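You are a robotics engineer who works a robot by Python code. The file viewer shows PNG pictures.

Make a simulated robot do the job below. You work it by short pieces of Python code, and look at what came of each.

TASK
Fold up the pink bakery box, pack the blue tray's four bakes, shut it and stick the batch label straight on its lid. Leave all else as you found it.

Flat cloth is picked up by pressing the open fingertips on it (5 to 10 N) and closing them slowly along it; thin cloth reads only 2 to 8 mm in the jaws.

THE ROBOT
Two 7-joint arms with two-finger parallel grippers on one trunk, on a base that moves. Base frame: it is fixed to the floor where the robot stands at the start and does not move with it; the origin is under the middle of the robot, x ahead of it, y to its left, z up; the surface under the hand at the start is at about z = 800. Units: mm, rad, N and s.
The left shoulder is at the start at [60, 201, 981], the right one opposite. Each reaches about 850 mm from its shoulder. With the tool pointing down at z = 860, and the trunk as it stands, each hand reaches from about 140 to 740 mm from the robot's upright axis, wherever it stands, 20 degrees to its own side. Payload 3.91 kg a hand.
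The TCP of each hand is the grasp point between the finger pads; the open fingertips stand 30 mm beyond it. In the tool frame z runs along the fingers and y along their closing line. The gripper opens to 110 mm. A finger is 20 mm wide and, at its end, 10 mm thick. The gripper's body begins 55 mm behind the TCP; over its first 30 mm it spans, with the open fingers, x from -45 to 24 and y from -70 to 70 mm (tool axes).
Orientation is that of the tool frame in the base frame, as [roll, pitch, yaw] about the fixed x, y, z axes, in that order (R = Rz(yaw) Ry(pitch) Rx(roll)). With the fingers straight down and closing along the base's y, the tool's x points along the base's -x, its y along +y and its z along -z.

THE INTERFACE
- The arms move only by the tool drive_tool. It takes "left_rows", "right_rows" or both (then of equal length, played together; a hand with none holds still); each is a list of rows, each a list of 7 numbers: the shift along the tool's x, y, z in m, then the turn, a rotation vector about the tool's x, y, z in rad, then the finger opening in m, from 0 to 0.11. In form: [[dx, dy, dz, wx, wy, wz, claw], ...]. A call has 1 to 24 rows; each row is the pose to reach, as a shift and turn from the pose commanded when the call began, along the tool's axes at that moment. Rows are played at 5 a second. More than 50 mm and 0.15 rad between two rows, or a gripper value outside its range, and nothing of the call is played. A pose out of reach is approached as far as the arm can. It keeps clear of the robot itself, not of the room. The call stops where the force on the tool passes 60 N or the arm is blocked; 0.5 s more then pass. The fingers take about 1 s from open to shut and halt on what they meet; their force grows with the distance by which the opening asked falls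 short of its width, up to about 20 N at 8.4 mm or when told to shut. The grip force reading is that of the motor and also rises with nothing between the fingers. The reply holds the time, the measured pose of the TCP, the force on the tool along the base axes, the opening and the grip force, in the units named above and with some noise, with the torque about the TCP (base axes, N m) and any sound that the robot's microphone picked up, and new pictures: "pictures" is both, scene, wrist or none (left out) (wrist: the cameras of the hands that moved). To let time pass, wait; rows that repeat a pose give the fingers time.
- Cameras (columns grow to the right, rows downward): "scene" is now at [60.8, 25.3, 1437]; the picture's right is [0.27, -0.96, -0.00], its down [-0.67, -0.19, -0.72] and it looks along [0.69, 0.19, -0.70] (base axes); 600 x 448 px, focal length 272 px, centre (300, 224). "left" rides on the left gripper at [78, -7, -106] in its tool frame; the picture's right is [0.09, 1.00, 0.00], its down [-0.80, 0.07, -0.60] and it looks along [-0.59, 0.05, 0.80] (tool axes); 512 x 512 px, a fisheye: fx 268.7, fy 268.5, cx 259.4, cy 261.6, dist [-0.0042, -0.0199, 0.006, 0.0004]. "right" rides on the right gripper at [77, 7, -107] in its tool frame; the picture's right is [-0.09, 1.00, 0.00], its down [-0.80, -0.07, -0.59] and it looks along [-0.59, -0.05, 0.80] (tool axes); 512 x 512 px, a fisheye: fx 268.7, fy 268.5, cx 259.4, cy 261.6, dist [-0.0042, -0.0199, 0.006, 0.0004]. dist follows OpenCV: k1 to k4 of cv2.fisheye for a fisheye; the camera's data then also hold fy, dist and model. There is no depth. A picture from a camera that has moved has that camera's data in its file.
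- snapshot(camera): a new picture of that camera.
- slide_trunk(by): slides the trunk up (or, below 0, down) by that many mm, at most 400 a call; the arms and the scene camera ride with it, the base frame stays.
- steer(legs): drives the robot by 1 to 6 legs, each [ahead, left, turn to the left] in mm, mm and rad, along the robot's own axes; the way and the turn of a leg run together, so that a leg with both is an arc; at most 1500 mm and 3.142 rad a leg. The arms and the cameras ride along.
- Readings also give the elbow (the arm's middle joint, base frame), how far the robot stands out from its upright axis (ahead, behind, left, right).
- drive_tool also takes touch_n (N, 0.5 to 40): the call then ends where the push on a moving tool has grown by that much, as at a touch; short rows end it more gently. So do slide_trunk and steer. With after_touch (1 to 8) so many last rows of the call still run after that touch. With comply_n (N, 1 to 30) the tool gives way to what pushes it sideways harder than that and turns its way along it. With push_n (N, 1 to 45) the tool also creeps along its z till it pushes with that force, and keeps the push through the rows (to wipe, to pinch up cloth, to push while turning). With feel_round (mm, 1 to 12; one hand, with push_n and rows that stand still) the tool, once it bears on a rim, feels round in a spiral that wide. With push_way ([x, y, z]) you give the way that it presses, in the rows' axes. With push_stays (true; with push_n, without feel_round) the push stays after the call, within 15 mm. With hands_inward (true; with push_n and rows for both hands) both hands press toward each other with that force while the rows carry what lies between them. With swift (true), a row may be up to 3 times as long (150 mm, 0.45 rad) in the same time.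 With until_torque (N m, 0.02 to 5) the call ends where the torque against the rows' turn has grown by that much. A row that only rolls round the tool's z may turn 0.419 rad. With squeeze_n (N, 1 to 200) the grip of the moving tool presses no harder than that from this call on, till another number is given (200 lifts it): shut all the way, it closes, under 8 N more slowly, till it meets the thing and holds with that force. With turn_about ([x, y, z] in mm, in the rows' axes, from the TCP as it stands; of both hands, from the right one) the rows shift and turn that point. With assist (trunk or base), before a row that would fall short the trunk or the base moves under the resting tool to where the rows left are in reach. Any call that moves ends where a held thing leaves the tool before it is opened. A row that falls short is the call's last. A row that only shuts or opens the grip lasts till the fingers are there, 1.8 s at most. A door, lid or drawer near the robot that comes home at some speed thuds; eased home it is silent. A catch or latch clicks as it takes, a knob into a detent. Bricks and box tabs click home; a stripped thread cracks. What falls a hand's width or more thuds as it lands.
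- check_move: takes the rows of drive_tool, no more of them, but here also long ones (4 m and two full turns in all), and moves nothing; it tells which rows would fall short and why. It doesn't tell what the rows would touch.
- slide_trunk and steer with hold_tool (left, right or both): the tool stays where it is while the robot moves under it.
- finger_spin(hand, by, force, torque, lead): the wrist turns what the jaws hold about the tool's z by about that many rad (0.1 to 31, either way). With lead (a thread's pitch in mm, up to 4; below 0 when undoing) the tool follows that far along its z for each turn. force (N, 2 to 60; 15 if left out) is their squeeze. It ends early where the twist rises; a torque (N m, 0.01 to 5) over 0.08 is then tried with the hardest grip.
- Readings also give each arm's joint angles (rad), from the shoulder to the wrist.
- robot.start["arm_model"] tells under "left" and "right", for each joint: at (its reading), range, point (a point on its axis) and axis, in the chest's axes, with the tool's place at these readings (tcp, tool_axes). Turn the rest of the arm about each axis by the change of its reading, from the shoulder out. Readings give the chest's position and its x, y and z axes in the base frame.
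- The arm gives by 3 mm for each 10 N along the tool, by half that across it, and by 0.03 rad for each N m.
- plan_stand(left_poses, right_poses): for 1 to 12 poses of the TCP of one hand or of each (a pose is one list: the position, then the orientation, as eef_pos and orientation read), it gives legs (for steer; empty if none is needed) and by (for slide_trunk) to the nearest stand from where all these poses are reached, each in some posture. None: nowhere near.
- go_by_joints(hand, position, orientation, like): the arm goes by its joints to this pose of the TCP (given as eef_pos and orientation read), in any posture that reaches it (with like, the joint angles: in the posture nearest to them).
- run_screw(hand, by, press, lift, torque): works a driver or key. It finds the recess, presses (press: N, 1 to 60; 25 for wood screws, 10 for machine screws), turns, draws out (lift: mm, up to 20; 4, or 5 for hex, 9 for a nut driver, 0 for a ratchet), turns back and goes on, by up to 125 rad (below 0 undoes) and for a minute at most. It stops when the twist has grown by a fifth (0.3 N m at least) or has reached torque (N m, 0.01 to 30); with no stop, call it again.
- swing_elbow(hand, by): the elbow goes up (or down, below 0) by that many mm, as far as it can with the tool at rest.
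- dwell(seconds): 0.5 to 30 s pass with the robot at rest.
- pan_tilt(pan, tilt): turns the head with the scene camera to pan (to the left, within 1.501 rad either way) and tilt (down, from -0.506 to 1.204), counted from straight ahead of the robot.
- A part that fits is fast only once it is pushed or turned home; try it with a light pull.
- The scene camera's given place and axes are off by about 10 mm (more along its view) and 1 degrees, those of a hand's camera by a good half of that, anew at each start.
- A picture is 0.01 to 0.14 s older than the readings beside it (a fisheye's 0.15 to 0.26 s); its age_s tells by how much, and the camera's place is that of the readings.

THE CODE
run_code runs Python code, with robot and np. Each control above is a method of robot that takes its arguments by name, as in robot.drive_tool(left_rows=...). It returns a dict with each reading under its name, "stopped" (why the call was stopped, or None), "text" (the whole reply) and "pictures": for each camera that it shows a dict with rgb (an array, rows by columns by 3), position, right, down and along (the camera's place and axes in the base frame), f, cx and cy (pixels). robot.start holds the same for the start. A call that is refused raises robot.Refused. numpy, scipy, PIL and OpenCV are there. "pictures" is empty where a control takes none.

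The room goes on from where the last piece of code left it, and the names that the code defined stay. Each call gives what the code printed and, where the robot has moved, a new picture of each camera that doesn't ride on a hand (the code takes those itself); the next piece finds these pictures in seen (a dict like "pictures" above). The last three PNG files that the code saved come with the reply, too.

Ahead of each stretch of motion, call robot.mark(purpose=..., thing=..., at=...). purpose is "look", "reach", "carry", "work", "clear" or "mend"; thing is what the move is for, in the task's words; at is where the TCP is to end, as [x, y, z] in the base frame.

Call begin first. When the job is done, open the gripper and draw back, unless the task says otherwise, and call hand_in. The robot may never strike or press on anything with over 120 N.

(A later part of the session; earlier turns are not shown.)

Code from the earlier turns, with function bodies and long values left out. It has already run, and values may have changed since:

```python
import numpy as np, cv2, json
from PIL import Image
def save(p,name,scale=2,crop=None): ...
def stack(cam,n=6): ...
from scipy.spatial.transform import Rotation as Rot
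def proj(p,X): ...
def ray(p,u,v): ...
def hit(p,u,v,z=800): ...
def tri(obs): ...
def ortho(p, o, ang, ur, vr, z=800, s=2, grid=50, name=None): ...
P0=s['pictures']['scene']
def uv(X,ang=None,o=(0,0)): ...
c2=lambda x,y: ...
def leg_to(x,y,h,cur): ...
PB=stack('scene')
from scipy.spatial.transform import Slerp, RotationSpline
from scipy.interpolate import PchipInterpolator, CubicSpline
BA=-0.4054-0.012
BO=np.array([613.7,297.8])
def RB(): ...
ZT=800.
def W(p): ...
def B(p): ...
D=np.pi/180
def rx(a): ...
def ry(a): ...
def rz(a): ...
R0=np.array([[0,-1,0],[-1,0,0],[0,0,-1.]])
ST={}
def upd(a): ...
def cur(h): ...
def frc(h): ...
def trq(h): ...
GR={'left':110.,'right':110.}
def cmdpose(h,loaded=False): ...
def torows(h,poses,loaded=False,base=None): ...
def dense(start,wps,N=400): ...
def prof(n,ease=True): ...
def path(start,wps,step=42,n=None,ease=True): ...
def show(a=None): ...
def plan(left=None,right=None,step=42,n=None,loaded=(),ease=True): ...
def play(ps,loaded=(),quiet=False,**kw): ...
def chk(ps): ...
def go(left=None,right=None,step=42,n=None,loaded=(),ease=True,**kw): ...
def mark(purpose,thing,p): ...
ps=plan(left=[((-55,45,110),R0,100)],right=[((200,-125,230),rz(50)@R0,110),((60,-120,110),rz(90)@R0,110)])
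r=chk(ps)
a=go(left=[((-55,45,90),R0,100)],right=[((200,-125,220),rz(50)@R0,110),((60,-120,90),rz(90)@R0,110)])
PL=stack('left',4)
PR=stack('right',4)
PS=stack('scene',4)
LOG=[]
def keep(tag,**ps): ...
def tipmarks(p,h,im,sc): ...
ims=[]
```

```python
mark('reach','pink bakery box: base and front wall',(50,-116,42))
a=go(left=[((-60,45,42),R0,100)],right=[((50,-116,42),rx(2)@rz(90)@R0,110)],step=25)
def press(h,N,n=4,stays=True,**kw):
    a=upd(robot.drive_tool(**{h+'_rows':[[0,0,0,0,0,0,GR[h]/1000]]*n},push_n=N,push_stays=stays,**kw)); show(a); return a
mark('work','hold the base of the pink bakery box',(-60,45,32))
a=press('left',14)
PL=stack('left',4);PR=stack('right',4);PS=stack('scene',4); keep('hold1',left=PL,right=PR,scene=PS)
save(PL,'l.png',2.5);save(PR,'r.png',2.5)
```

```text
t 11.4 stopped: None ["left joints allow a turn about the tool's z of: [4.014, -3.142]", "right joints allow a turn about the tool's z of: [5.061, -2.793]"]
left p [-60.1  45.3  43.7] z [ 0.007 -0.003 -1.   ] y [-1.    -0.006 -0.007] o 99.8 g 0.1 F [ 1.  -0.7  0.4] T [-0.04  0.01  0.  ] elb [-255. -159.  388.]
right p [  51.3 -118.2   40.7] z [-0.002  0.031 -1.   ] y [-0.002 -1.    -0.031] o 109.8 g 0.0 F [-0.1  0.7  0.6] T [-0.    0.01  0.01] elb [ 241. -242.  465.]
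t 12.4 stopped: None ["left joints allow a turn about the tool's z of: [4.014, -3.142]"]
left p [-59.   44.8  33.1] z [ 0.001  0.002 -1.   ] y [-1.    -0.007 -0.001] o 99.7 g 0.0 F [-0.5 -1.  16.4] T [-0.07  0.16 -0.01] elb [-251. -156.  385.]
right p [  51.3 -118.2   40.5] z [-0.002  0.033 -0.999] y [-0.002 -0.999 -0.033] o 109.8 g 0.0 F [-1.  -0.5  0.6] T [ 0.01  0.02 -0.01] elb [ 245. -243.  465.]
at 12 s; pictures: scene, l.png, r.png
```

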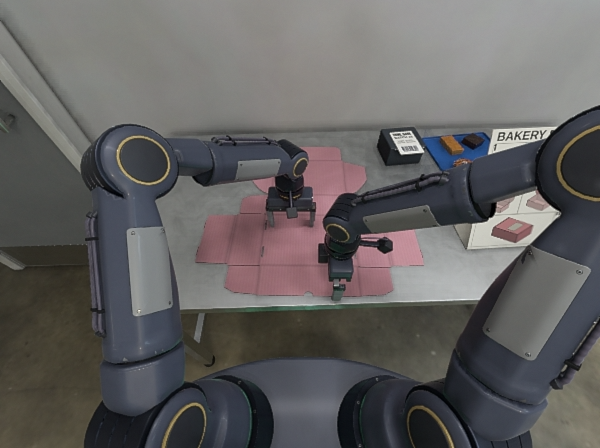

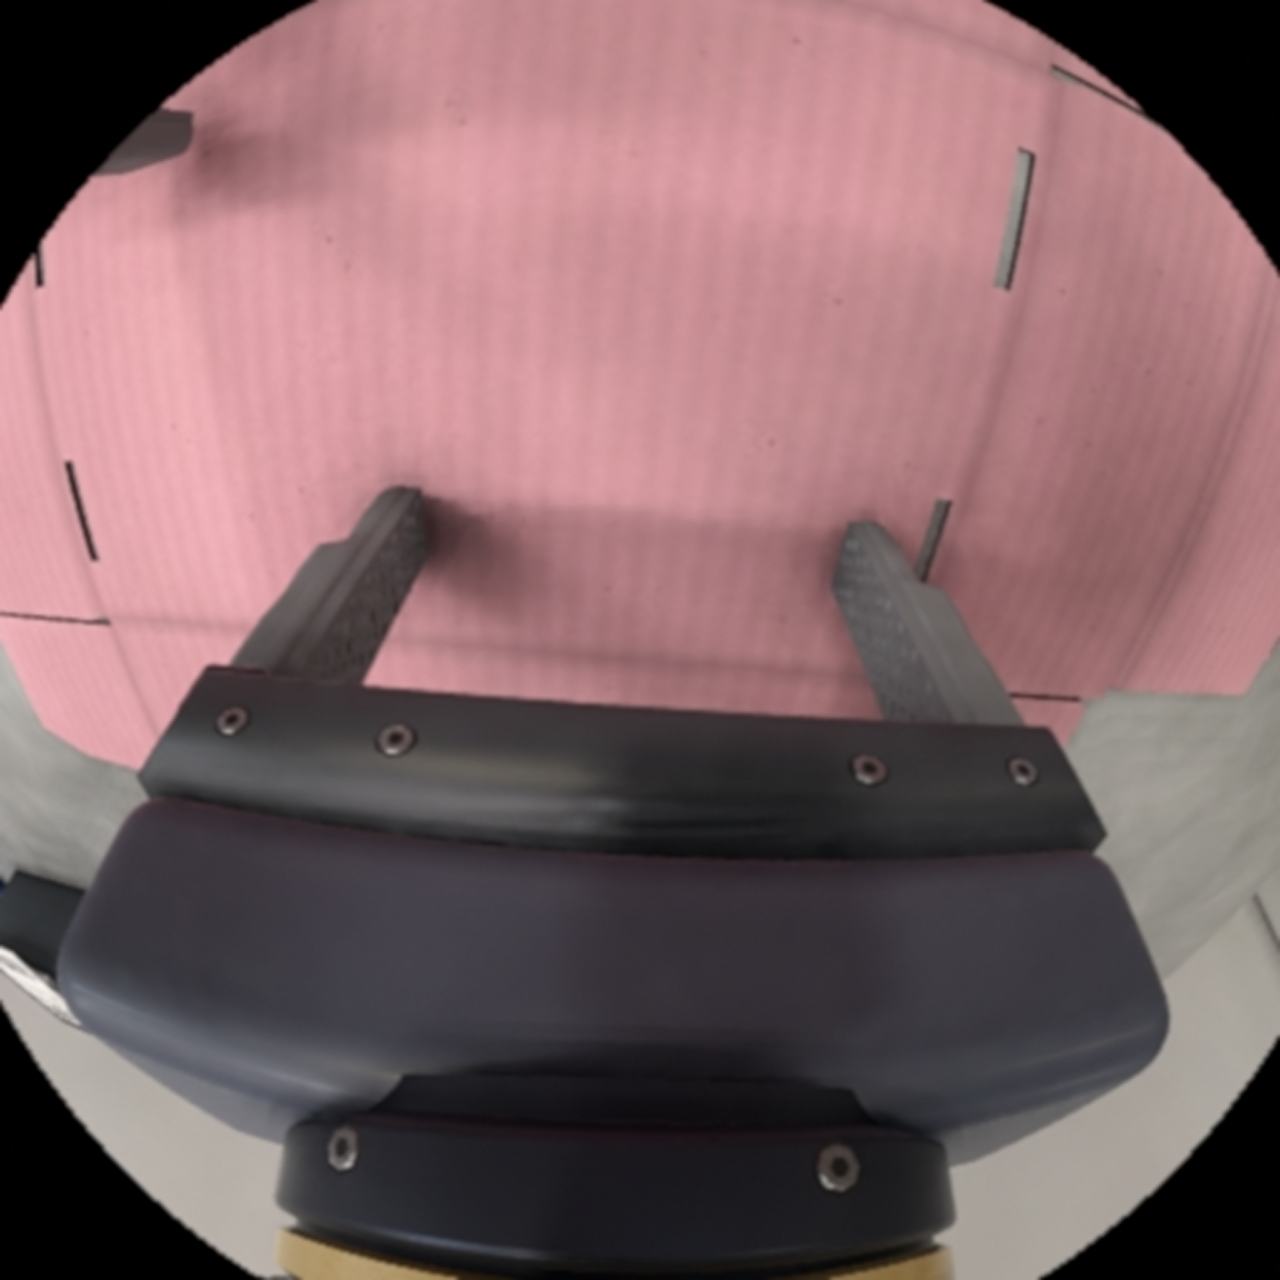

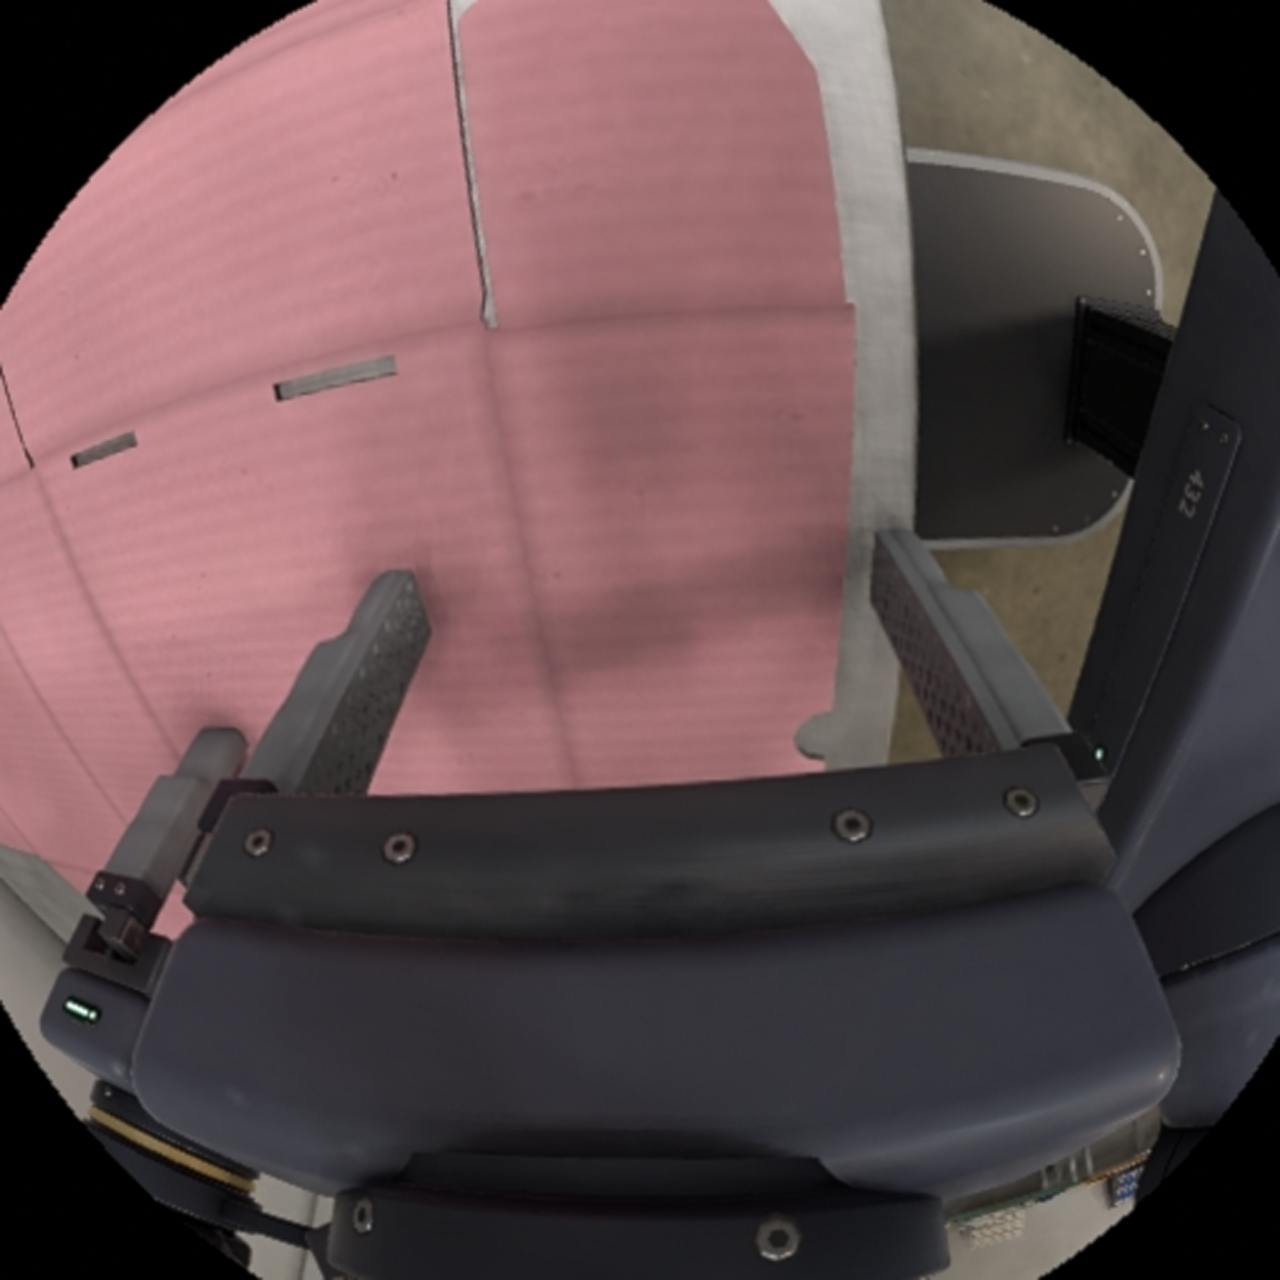

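```python
from scipy.optimize import least_squares
def corr(p,c):
    q=dict(p); A=np.stack([p['right'],p['down'],p['along']],1); A2=A@Rot.from_rotvec(c[3:]).as_matrix()
    q['position']=np.asarray(p['position'])+A@c[:3]; q['right'],q['down'],q['along']=A2.T; return q
def toolW(st,h,x): return np.array(st[h+'_eef_pos'])+Rot.from_euler('xyz',st[h+'_orientation']).as_matrix()@np.asarray(x,float)
f0,f1=LOG[0],LOG[1]
names=['sx','s1','s2','ex','ey','fy','ny','ix','iy','earx','eary','ear2x','ear2y','wx','wy','w','xs','zs','y1','y2']
g0=dict(sx=121,s1=27,s2=61,ex=124.5,ey=85.5,fy=165,ny=155,ix=296,iy=80,earx=203,eary=147,ear2x=178,ear2y=160,wx=190,wy=293,w=9,xs=15,zs=-60,y1=30,y2=55)
def feat(n,g):
    k,sx,sy=n
    return {'so':(sx*g['sx'],sy*g['s2']),'si':(sx*g['sx'],sy*g['s1']),'sc':(sx*g['sx'],sy*(g['s1']+g['s2'])/2),'c':(sx*g['ex'],sy*g['ey']),'F':(sx*g['ex'],-g['fy']),'N':(0,-g['ny']),'I':(sx*g['ix'],sy*g['iy']),'E':(sx*g['earx'],sy*g['eary']),'E2':(sx*g['ear2x'],sy*g['ear2y']),'W':(sx*g['wx'],g['wy'])}[k]
OB=[]
def add(cam,p,sc,l,off=(0,0)):
    for n,u,v in l: OB.append((cam,p,n,np.array([u/sc+off[0],v/sc+off[1]])))
add('left',f0[1]['left'],2,[(('so',-1,-1),746,128),(('si',-1,-1),735,210),(('si',-1,1),706,340),(('so',-1,1),689,414),(('so',1,-1),128,131),(('si',1,-1),130,204),(('si',1,1),142,320),(('so',1,1),153,389),(('c',-1,-1),763,75),(('c',1,1),157,434),(('I',-1,1),945,487),(('E',1,1),88,521)])
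add('left',f1[1]['left'],2.5,[(('so',-1,-1),1026,150),(('si',-1,-1),1002,290),(('si',-1,1),943,500),(('si',1,1),69,462),(('so',1,1),95,561),(('si',1,-1),40,286),(('c',-1,-1),1053,67),(('c',1,1),108,622),(('I',-1,1),1246,694)])
add('right',f0[1]['right'],2,[(('so',1,-1),351,294),(('si',1,-1),270,310),(('si',1,1),166,341),(('so',1,1),113,355),(('c',1,-1),413,270),(('c',1,1),80,360),(('F',1,0),631,254),(('N',0,0),608,533),(('E2',1,-1),566,48),(('E',1,-1),606,110)])
add('right',f1[1]['right'],2.5,[(('so',1,-1),396,365),(('si',1,-1),275,393),(('si',1,1),135,439),(('so',1,1),72,462),(('c',1,-1),492,327),(('c',1,1),33,467),(('F',1,0),854,303),(('N',0,0),794,738),(('E',1,-1),817,70)])
add('scene',PB,2.5,[(('sc',-1,-1),656,629),(('sc',-1,1),665,562),(('sc',1,-1),887,631),(('sc',1,1),879,564),(('I',-1,-1),489,654),(('I',-1,1),519,538),(('I',1,-1),1059,663),(('I',1,1),1029,543),(('N',0,0),771,727),(('F',-1,0),641,737),(('F',1,0),903,741),(('W',-1,0),633,415),(('W',1,0),913,416)])
add('scene',P0,6,[(('sc',-1,-1),304,383),(('sc',-1,1),423,302),(('sc',1,-1),626,603),(('sc',1,1),743,498),(('I',-1,-1),75,287),(('I',-1,1),281,165),(('I',1,-1),872,856),(('I',1,1),1063,630),(('W',-1,0),630,77),(('W',1,0),1106,303)],(180,160))
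TB=[]
for h,l in(('left',[(1,-1,323,61),(-1,-1,333,170),(1,1,1006,115),(-1,1,981,218)]),('right',[(1,-1,309,193),(-1,-1,340,286),(1,1,1050,130),(-1,1,1045,235)])):
    for sx,sy,u,v in l: TB.append((h,f0[1][h],f0[2],h,lambda g,sx=sx,sy=sy,o=f0[2][h+'_opening']:(sx*g['w'],sy*o/2,30),np.array([(u+350)/4,(v+720)/4])))
for h,l in(('left',[(231,719),(395,739),(868,769),(1022,772)]),('right',[(258,842),(399,847),(852,824),(1020,801)])):
    for (k,sy),(u,v) in zip([('y2',-1),('y1',-1),('y1',1),('y2',1)],l): TB.append((h,f1[1][h],f1[2],h,lambda g,k=k,sy=sy:(g['xs'],sy*g[k],g['zs']),np.array([u,v])/2.5))
for h,x,u,v in(('left',(9,54,30),423,341),('left',(9,-54,30),550,342),('right',(0,62,30),640,581)):
    TB.append(('scene',f0[1]['scene'],f0[2],h,lambda g,x=x:x,np.array([u/3+130,v/3+100])))
def unpack(x): return {'left':x[0:6],'right':x[6:12],'scene':x[12:18]},x[18:21],dict(zip(names,x[21:]))
def res(x):
    C,bp,g=unpack(x); r=[]; c,s_=np.cos(bp[2]),np.sin(bp[2])
    for cam,p,n,uv_ in OB:
        fx,fy=feat(n,g); X=W((bp[0]+c*fx-s_*fy,bp[1]+s_*fx+c*fy,3.0)); r+=list((proj(corr(p,C[cam]),X)-uv_)/(1.5 if p is P0 else .6))
    for cam,p,st,h,fn,uv_ in TB: r+=list((proj(corr(p,C[cam]),toolW(st,h,fn(g)))-uv_)/.7)
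    for k,v in C.items(): r+=list(v[:3]/(10 if k=='scene' else 6))+list(v[3:]/.02)
    r+=[(g['xs']-15)/10,(g['zs']+60)/10]
    return np.array(r)
x0=np.r_[np.zeros(18),-12,0,0,[g0[n] for n in names]]
sol=least_squares(res,x0,loss='soft_l1',x_scale='jac'); CAL,bp,G=unpack(sol.x)
print({k:v.round(3) for k,v in CAL.items()}); print(bp,{k:round(v,1) for k,v in G.items()}); print(np.sqrt(np.mean(sol.fun**2)), np.abs(sol.fun).max())
print(np.sqrt(np.diag(np.linalg.inv(sol.jac.T@sol.jac)))[:21].round(3))
```

```text
{'left': array([ 3.698e+00,  7.617e+00,  5.050e-01, -8.000e-03, -3.000e-03,
       -1.000e-03]), 'right': array([ 2.253, -1.086, -0.195,  0.003, -0.005,  0.003]), 'scene': array([-1.234e+00, -2.819e+00,  9.154e+00, -3.000e-03, -1.300e-02,
        6.000e-03])}
[-1.22120260e+01 -2.66750347e+00 -5.44806135e-03] {'sx': np.float64(120.7), 's1': np.float64(26.9), 's2': np.float64(61.1), 'ex': np.float64(124.9), 'ey': np.float64(85.2), 'fy': np.float64(162.3), 'ny': np.float64(151.7), 'ix': np.float64(292.9), 'iy': np.float64(76.7), 'earx': np.float64(177.9), 'eary': np.float64(156.8), 'ear2x': np.float64(201.7), 'ear2y': np.float64(145.4), 'wx': np.float64(188.5), 'wy': np.float64(293.0), 'w': np.float64(9.0), 'xs': np.float64(34.6), 'zs': np.float64(-73.6), 'y1': np.float64(19.3), 'y2': np.float64(35.2)}
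2.6468941739458693 29.240646569270677
[2.450e-01 5.230e-01 4.750e-01 3.000e-03 3.000e-03 2.000e-03 6.150e-01
 7.710e-01 4.920e-01 5.000e-03 3.000e-03 2.000e-03 3.485e+00 4.795e+00
 3.033e+00 6.000e-03 4.000e-03 3.000e-03 3.640e-01 2.920e-01 2.000e-03]
at 12 s; pictures: none, as the robot has not moved
```

```python
OB=[(cam,p,(({'E':'E2','E2':'E'}.get(n[0],n[0]) if cam=='right' else n[0]),n[1],n[2]),u) for cam,p,n,u in OB]
sol=least_squares(res,x0,loss='soft_l1',x_scale='jac'); CAL,bp,G=unpack(sol.x)
np.set_printoptions(suppress=True,linewidth=160)
print({k:v.round(3) for k,v in CAL.items()}); print(bp,{k:round(float(v),1) for k,v in G.items()}); print(np.sqrt(np.mean(sol.fun**2)), np.abs(sol.fun).max())
for i,o in enumerate(OB+TB):
    e=sol.fun[2*i:2*i+2]
    if np.abs(e).max()>2: print(i,o[0],o[2] if i<len(OB) else o[3],e.round(1))
BO=W((bp[0],bp[1],0))[:2]; BA=BA+bp[2]; print(BO,BA)
def snap(cam,n=3): return corr(stack(cam,n),CAL[cam])
show()
ortho(corr(f1[1]['right'],CAL['right']),BO,BA,(-20,230),(-200,100),z=803,s=3.6,grid=20,name='o1.png')
ortho(corr(PB,CAL['scene']),BO,BA,(-330,330),(-200,430),z=803,s=2,name='o0.png')
```

```text
{'left': array([ 3.641,  7.884,  0.555, -0.007, -0.002, -0.001]), 'right': array([ 2.235, -0.791, -0.167,  0.005, -0.005,  0.003]), 'scene': array([-1.137, -2.589,  8.961, -0.003, -0.013,  0.005])}
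[-12.30573933  -2.66621542  -0.00469558] {'sx': 120.8, 's1': 26.9, 's2': 61.1, 'ex': 124.9, 'ey': 85.2, 'fy': 162.4, 'ny': 151.8, 'ix': 292.9, 'iy': 76.7, 'earx': 202.0, 'eary': 145.4, 'ear2x': 177.8, 'ear2y': 157.1, 'wx': 188.6, 'wy': 293.1, 'w': 9.0, 'xs': 34.5, 'zs': -73.7, 'y1': 19.3, 'y2': 35.1}
1.083426790757248 4.595133144012304
0 left ('so', -1, -1) [-3.1  0.1]
1 left ('si', -1, -1) [-4.6  0. ]
2 left ('si', -1, 1) [-2.1 -0.7]
3 left ('so', -1, 1) [-3.1  0.6]
8 left ('c', -1, -1) [-3.2  1.3]
11 left ('E', 1, 1) [2.1 0.2]
13 left ('si', -1, -1) [ 1.2 -2.1]
14 left ('si', -1, 1) [3.  0.4]
21 right ('so', 1, -1) [-0.1 -2.8]
23 right ('si', 1, 1) [-0.6 -3. ]
27 right ('F', 1, 0) [-0.2 -2.7]
38 right ('N', 0, 0) [0.8 3.5]
65 left left [-3.3 -0.5]
66 left left [-3.6 -1. ]
[616.25125246 310.13008661] -0.4220955775899095
left p [-47.   47.3  33.1] z [ 0.001  0.002 -1.   ] y [-1.    -0.012 -0.001] o 99.7 g 0.0 F [-0.5 -1.  16.4] T [-0.07  0.16 -0.01] elb [-238. -154.  385.]
right p [  64.2 -115.3   40.5] z [-0.002  0.033 -0.999] y [ 0.003 -0.999 -0.033] o 109.8 g 0.0 F [-1.  -0.5  0.6] T [ 0.01  0.02 -0.01] elb [ 258. -239.  465.]
at 12 s; pictures: o1.png, o0.png
```

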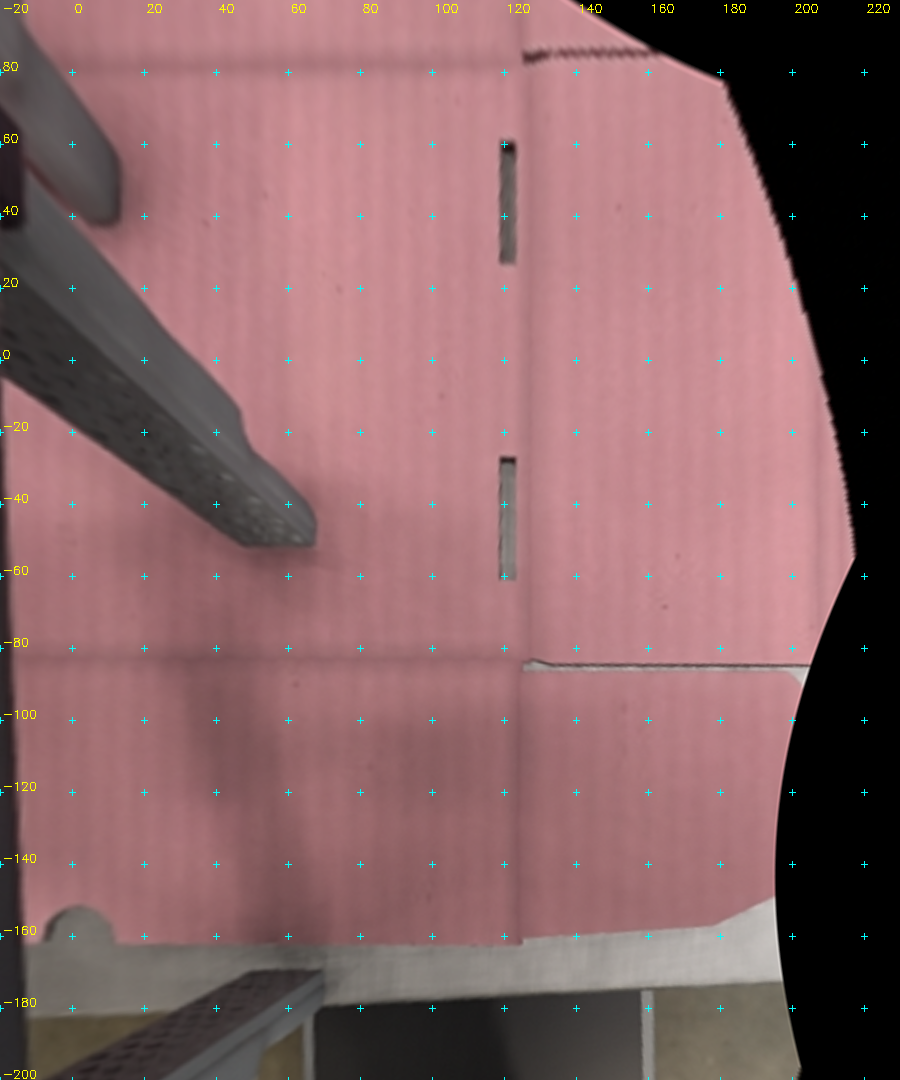

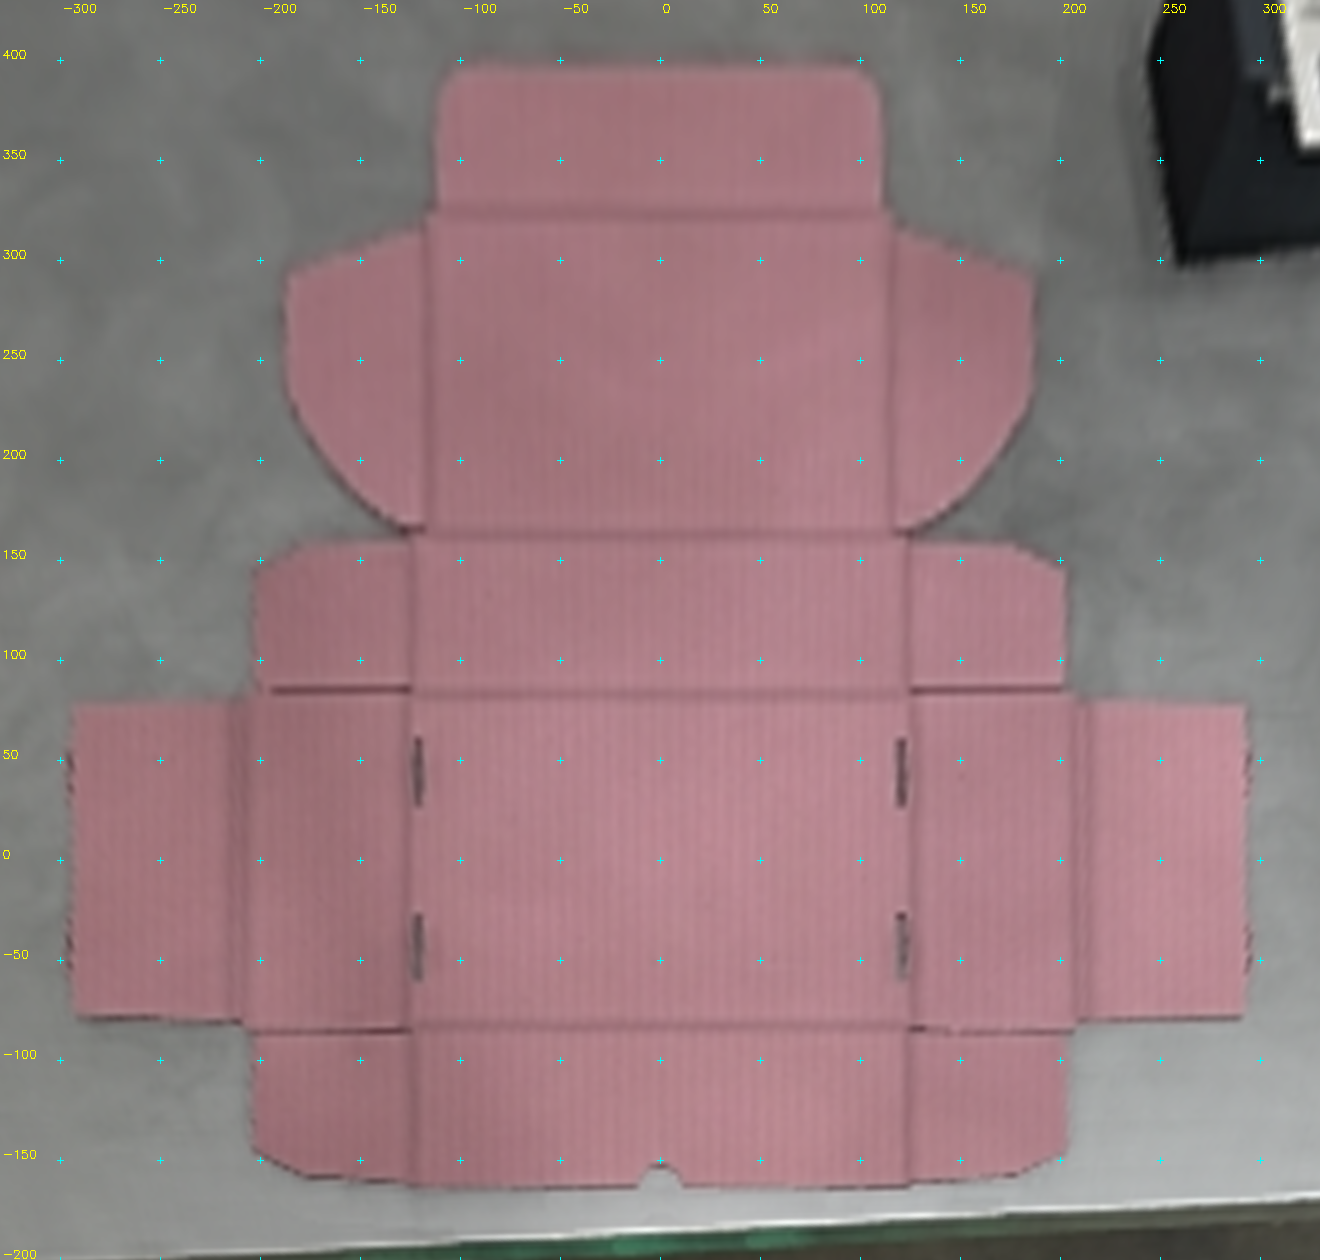

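```python
mark('reach','front wall of the pink bakery box',(62,-112,32))
Rf=rx(2)@rz(90)@R0
ps={'right':[(np.array([63,-112.5,z]),Rf,110) for z in (38,36,35,34,33.3,32.6,31.9,31.2,30.5,29.8,29,28)]}
a=play(ps,touch_n=2)
p,R,o=cur('right'); print('pad tip',p+R@[0,55,30],'outer',p+R@[0,62,30],'far',p+R@[0,-55,30])
PR=snap('right'); save(PR,'r.png',6,(290,160,420,310))
```

```text
t 15.1 stopped: stopped in row 11 (right hand): the force on the tool changed by as much as was asked; the commanded pose now lies on the row's line, as far along as the tool got ["right joints allow a turn about the tool's z of: [5.061, -2.793]", "stopped in row 11 (right hand): the force on the tool changed by as much as was asked; the commanded pose now lies on the row's line, as far along as the tool got"]
left p [-47.   47.3  33.1] z [ 0.001  0.    -1.   ] y [-1.    -0.012 -0.001] o 99.7 g 0.0 F [-1.9 -1.6 14.5] T [-0.04  0.2   0.  ] elb [-238. -154.  385.]
right p [  63.8 -111.    32.2] z [ 0.005  0.041 -0.999] y [ 0.003 -0.999 -0.041] o 109.8 g 0.0 F [0.7 1.3 1.4] T [-0.09  0.    0.02] elb [ 250. -233.  461.]
pad tip [  64.10160607 -164.69532836   -0.00686722] outer [  64.12325303 -171.68952862   -0.29093421] far [ 63.76143943 -54.78646705   4.45704272]
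at 15 s; pictures: scene, r.png
```

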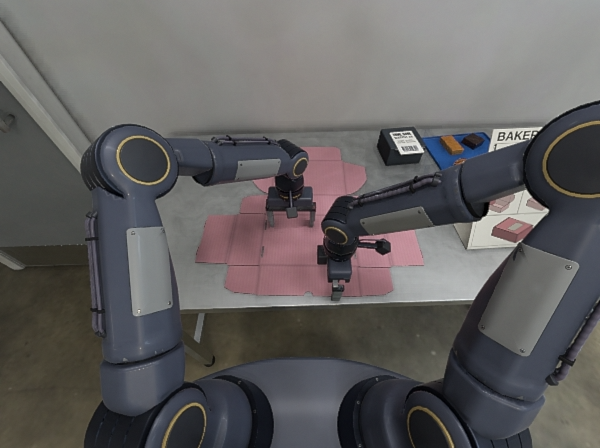

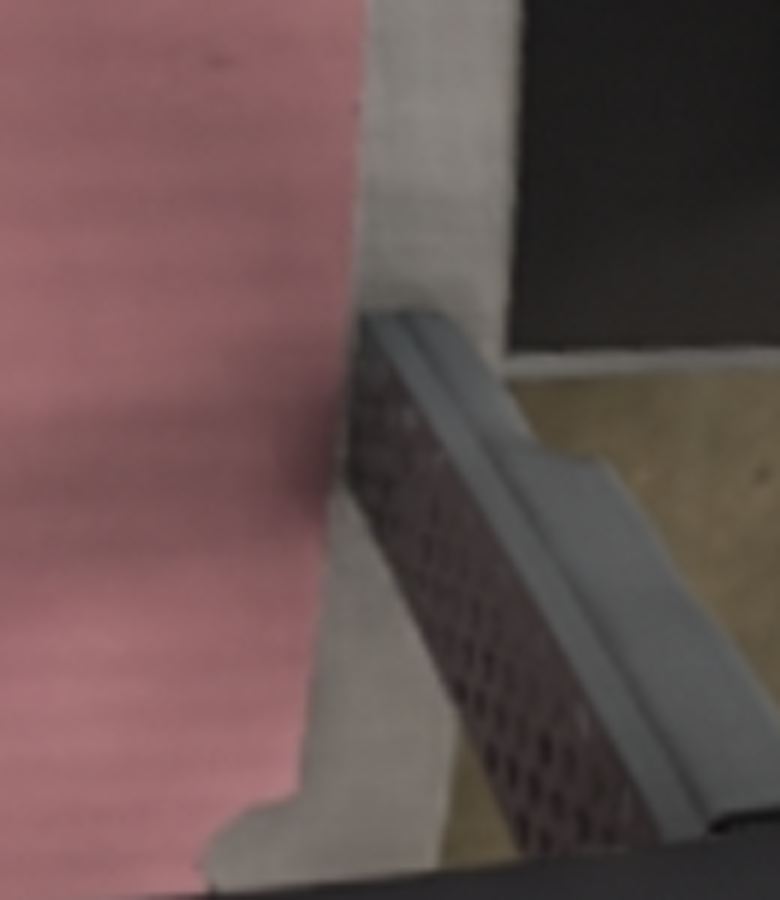

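```python
mark('work','front wall of the pink bakery box',(64,-100,66))
p0,Rr,_=cmdpose('right')
q=[(p0+[0,0,0.2],Rr,110)]*5+[(p0+[0,80*(1-np.cos(t*D)),0.2+80*np.sin(t*D)],Rr,110) for t in (1.5,4,7,10,13,16,19,22,25)]
a=play({'right':q},push_n=4,push_way=[float(x) for x in Rr.T@[0,1,0]])
PR=snap('right'); save(PR,'r.png',2)
PS=snap('scene'); save(PS,'s.png',5,(190,180,430,320))
```

```text
t 18.4 stopped: None ["right joints allow a turn about the tool's z of: [5.061, -2.793]"]
left p [-46.8  47.7  33.1] z [-0. -0. -1.] y [-1.    -0.012  0.   ] o 99.7 g 0.1 F [-1.  -0.7 13.8] T [-0.03  0.17  0.05] elb [-239. -151.  385.]
right p [ 62.9 -93.5  65.5] z [ 0.004  0.043 -0.999] y [ 0.003 -0.999 -0.043] o 110.0 g 0.0 F [-0.3  0.3  0.3] T [ 0.04 -0.02  0.03] elb [ 262. -244.  467.]
at 18 s; pictures: scene, r.png, s.png
```

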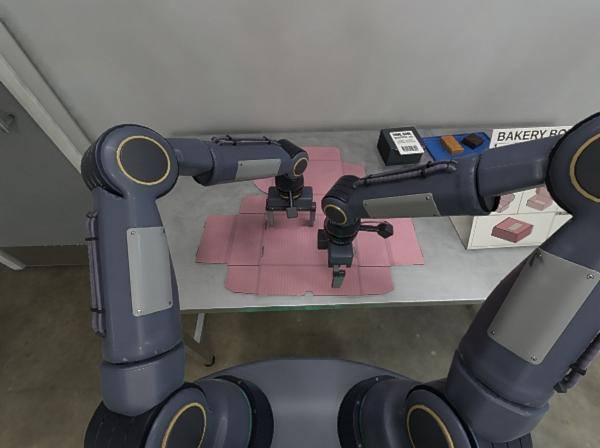

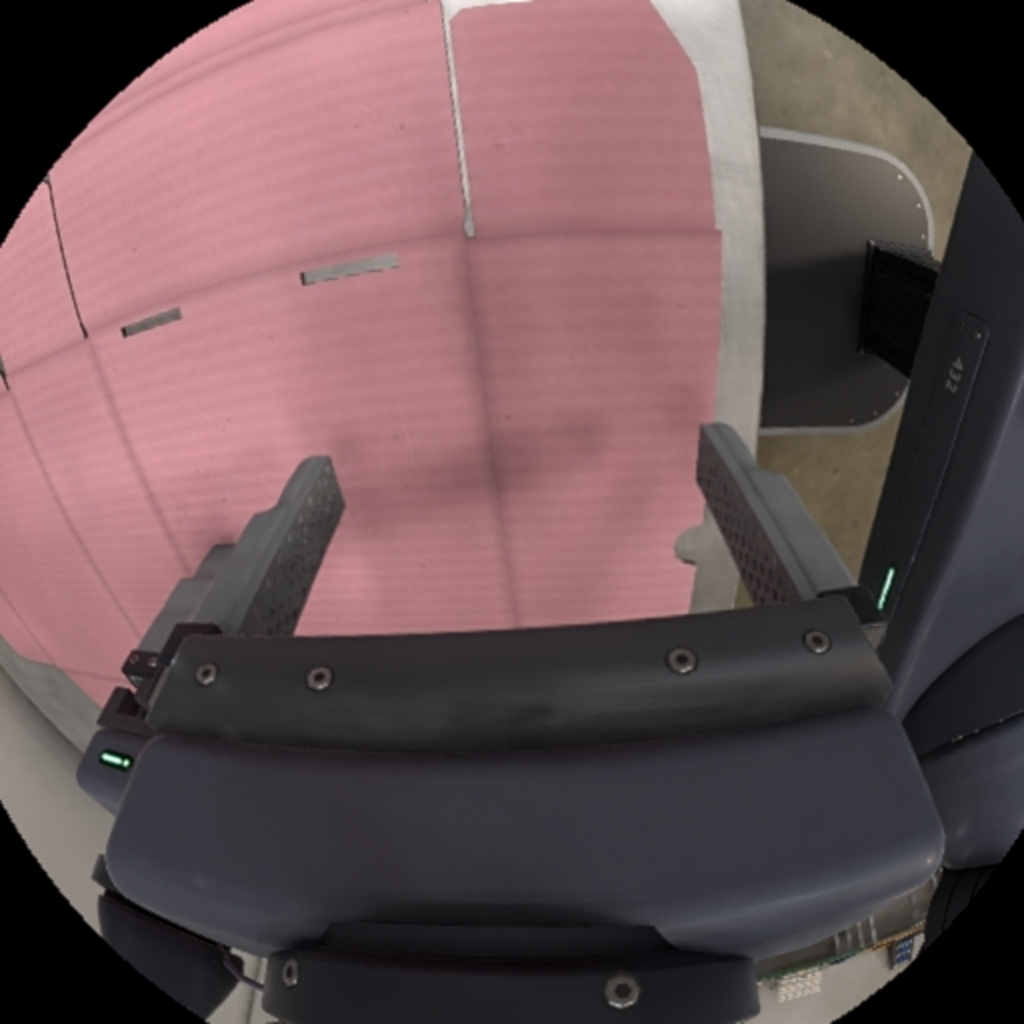

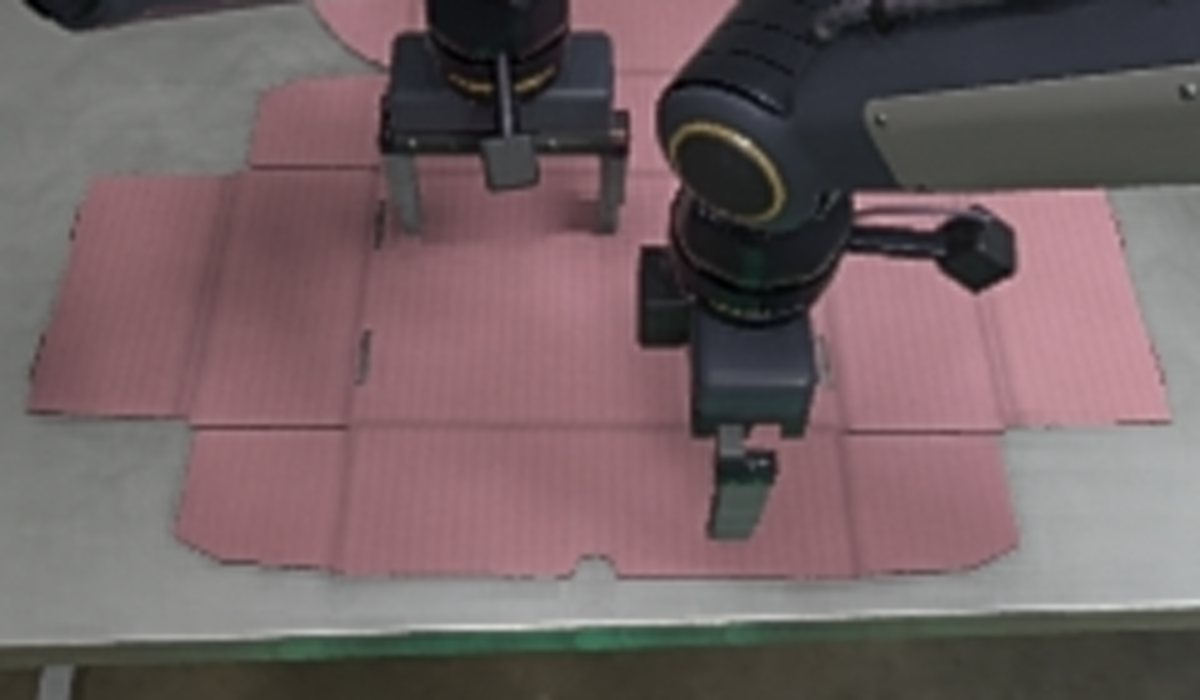

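```python
ortho(PR,BO,BA,(-20,230),(-200,100),z=803,s=3.6,grid=20,name='o1.png')
PL=snap('left'); ortho(PL,BO,BA,(-220,220),(-130,100),z=803,s=3,grid=20,name='o0.png')
print(a['text'])
```

```text
time: 18.4
left_eef_pos: [679.0, 333.3, 833.1]
left_orientation: [-3.142, 0.0, 2.731]
left_ft_force: [-0.2, 1.2, 13.8]
left_still pressing with: 14
left_torque: [0.17, -0.04, 0.05]
left_opening: 99.7
left_grasp_force: 0.1
left_joint angles: [-0.166, 0.941, 0.323, 1.398, -0.674, 1.082, 0.771]
left_elbow: [576.6, 590.3, 1184.6]
right_eef_pos: [505.2, 291.0, 865.5]
right_orientation: [-3.099, -0.004, -1.99]
right_ft_force: [0.4, 0.2, 0.3]
right_torque: [-0.03, -0.03, 0.03]
right_opening: 110.0
right_grasp_force: 0.0
right_joint angles: [-0.204, 0.536, 0.305, 2.007, -0.66, 0.874, -0.586]
right_elbow: [286.4, 171.2, 1266.8]
right joints allow a turn about the tool's z of: [5.061, -2.793]
trunk travel left (down, up): [-426.0, 164.0]
robot x, y, heading: [180.6, 509.4, -0.406]
stands out: [581.0, 287.0, 301.0, 340.0]
chest position: [182.4, 508.7, 981.1]
chest axes: [[0.9201, -0.3917, -0.0013], [0.3917, 0.9201, 0.0001], [0.0012, -0.0006, 1.0]]
head pan, tilt: [0.0, 0.92]
at 18 s; pictures: o1.png, o0.png
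```

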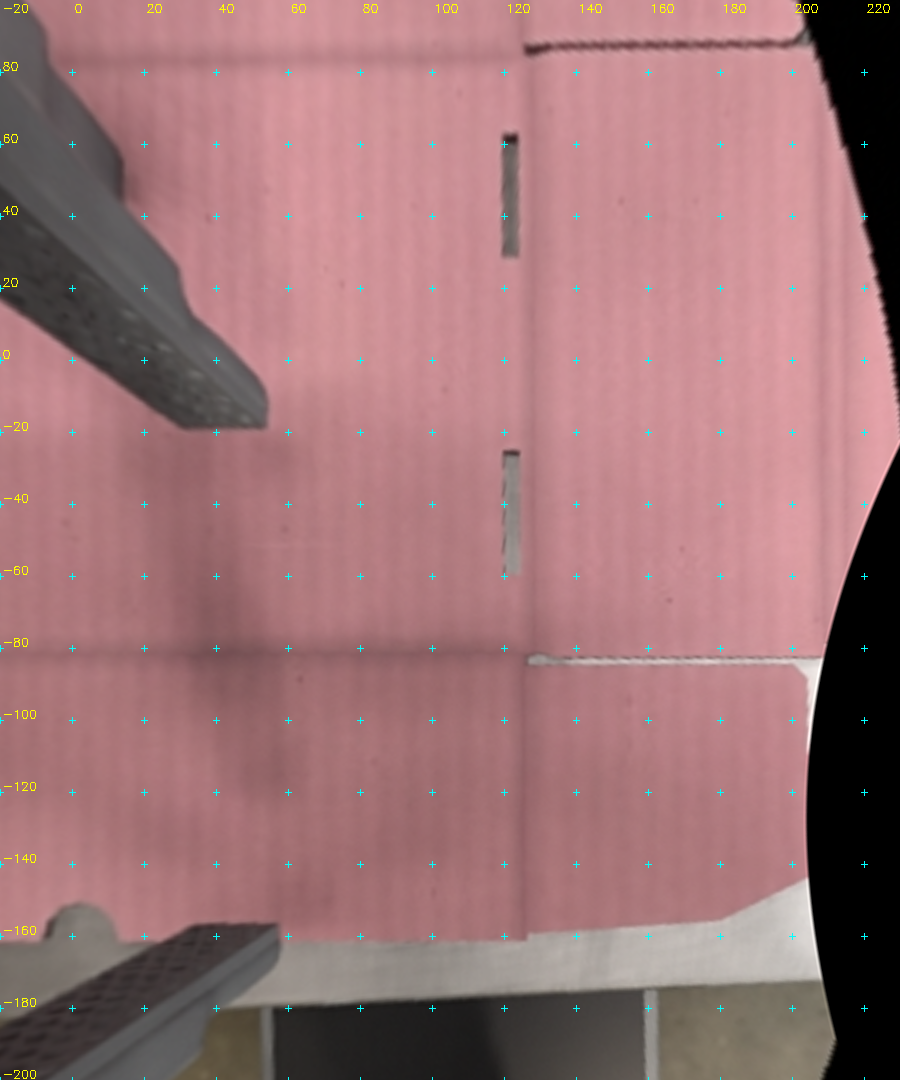

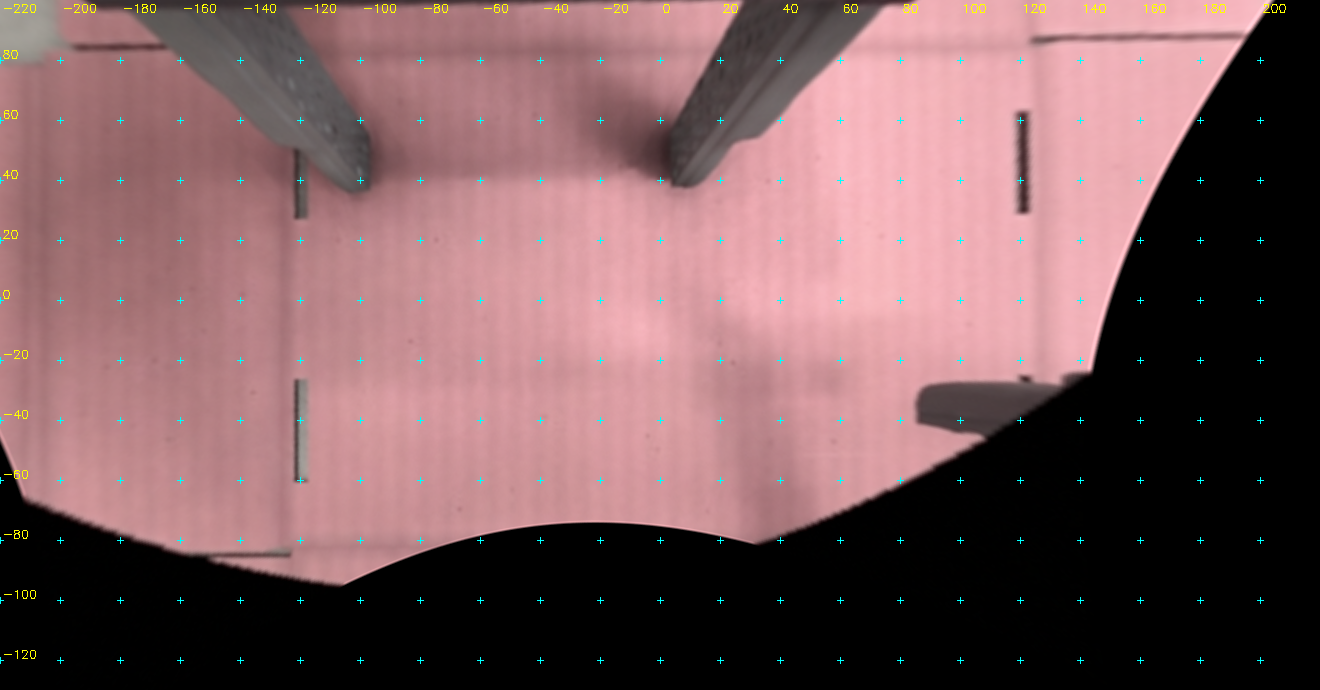

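```python
def at(R,pt,loc): return np.asarray(pt,float)-R@np.asarray(loc,float)   # TCP so that tool point loc is at pt
pl,Rl,_=cmdpose('left',True)
Rz=rz(2.7); shift=np.array([0,-46,0])
Rt=rz(2.7)@rx(22)@rz(90)@R0
tip=Rz@np.array([72,-160,-20])+shift
pr=at(Rt,tip,(0,55,30)); print(pr)
ps=plan(left=[(Rz@pl+shift,Rz@Rl,100)],right=[(pr+[0,-6,28],rz(2)@rx(14)@rz(90)@R0,110),(pr,Rt,110)],n=10,loaded=('left',))
chk(ps)
mark('work','slide the pink bakery box so its front wall overhangs the table',pr)
a=play(ps,loaded=('left',))
PL=snap('left');PR=snap('right');PS=snap('scene')
ortho(PL,BO,BA,(-220,220),(-180,60),z=803,s=3,grid=20,name='o0.png');save(PR,'r.png',2);save(PS,'s.png',5,(190,200,430,340))
```

```text
[  77.58429599 -162.71793649   28.41887827]
10 rows; every row is in reach
t 20.8 stopped: None ["left joints allow a turn about the tool's z of: [4.189, -3.142]", "right joints allow a turn about the tool's z of: [2.618, -3.316]"]
left p [-48.6   2.2  34.3] z [ 0.001  0.014 -1.   ] y [-0.999 -0.048 -0.002] o 99.7 g 0.0 F [-0.8  5.  14.2] T [ 0.    0.31 -0.14] elb [-242. -177.  411.]
right p [  76.2 -163.    30.2] z [-0.015  0.364 -0.931] y [ 0.037 -0.931 -0.364] o 110.0 g 0.0 F [ 0.4 -0.4  0.1] T [ 0.   -0.01  0.03] elb [ 230. -283.  492.]
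at 21 s; pictures: scene, o0.png, r.png, s.png
```

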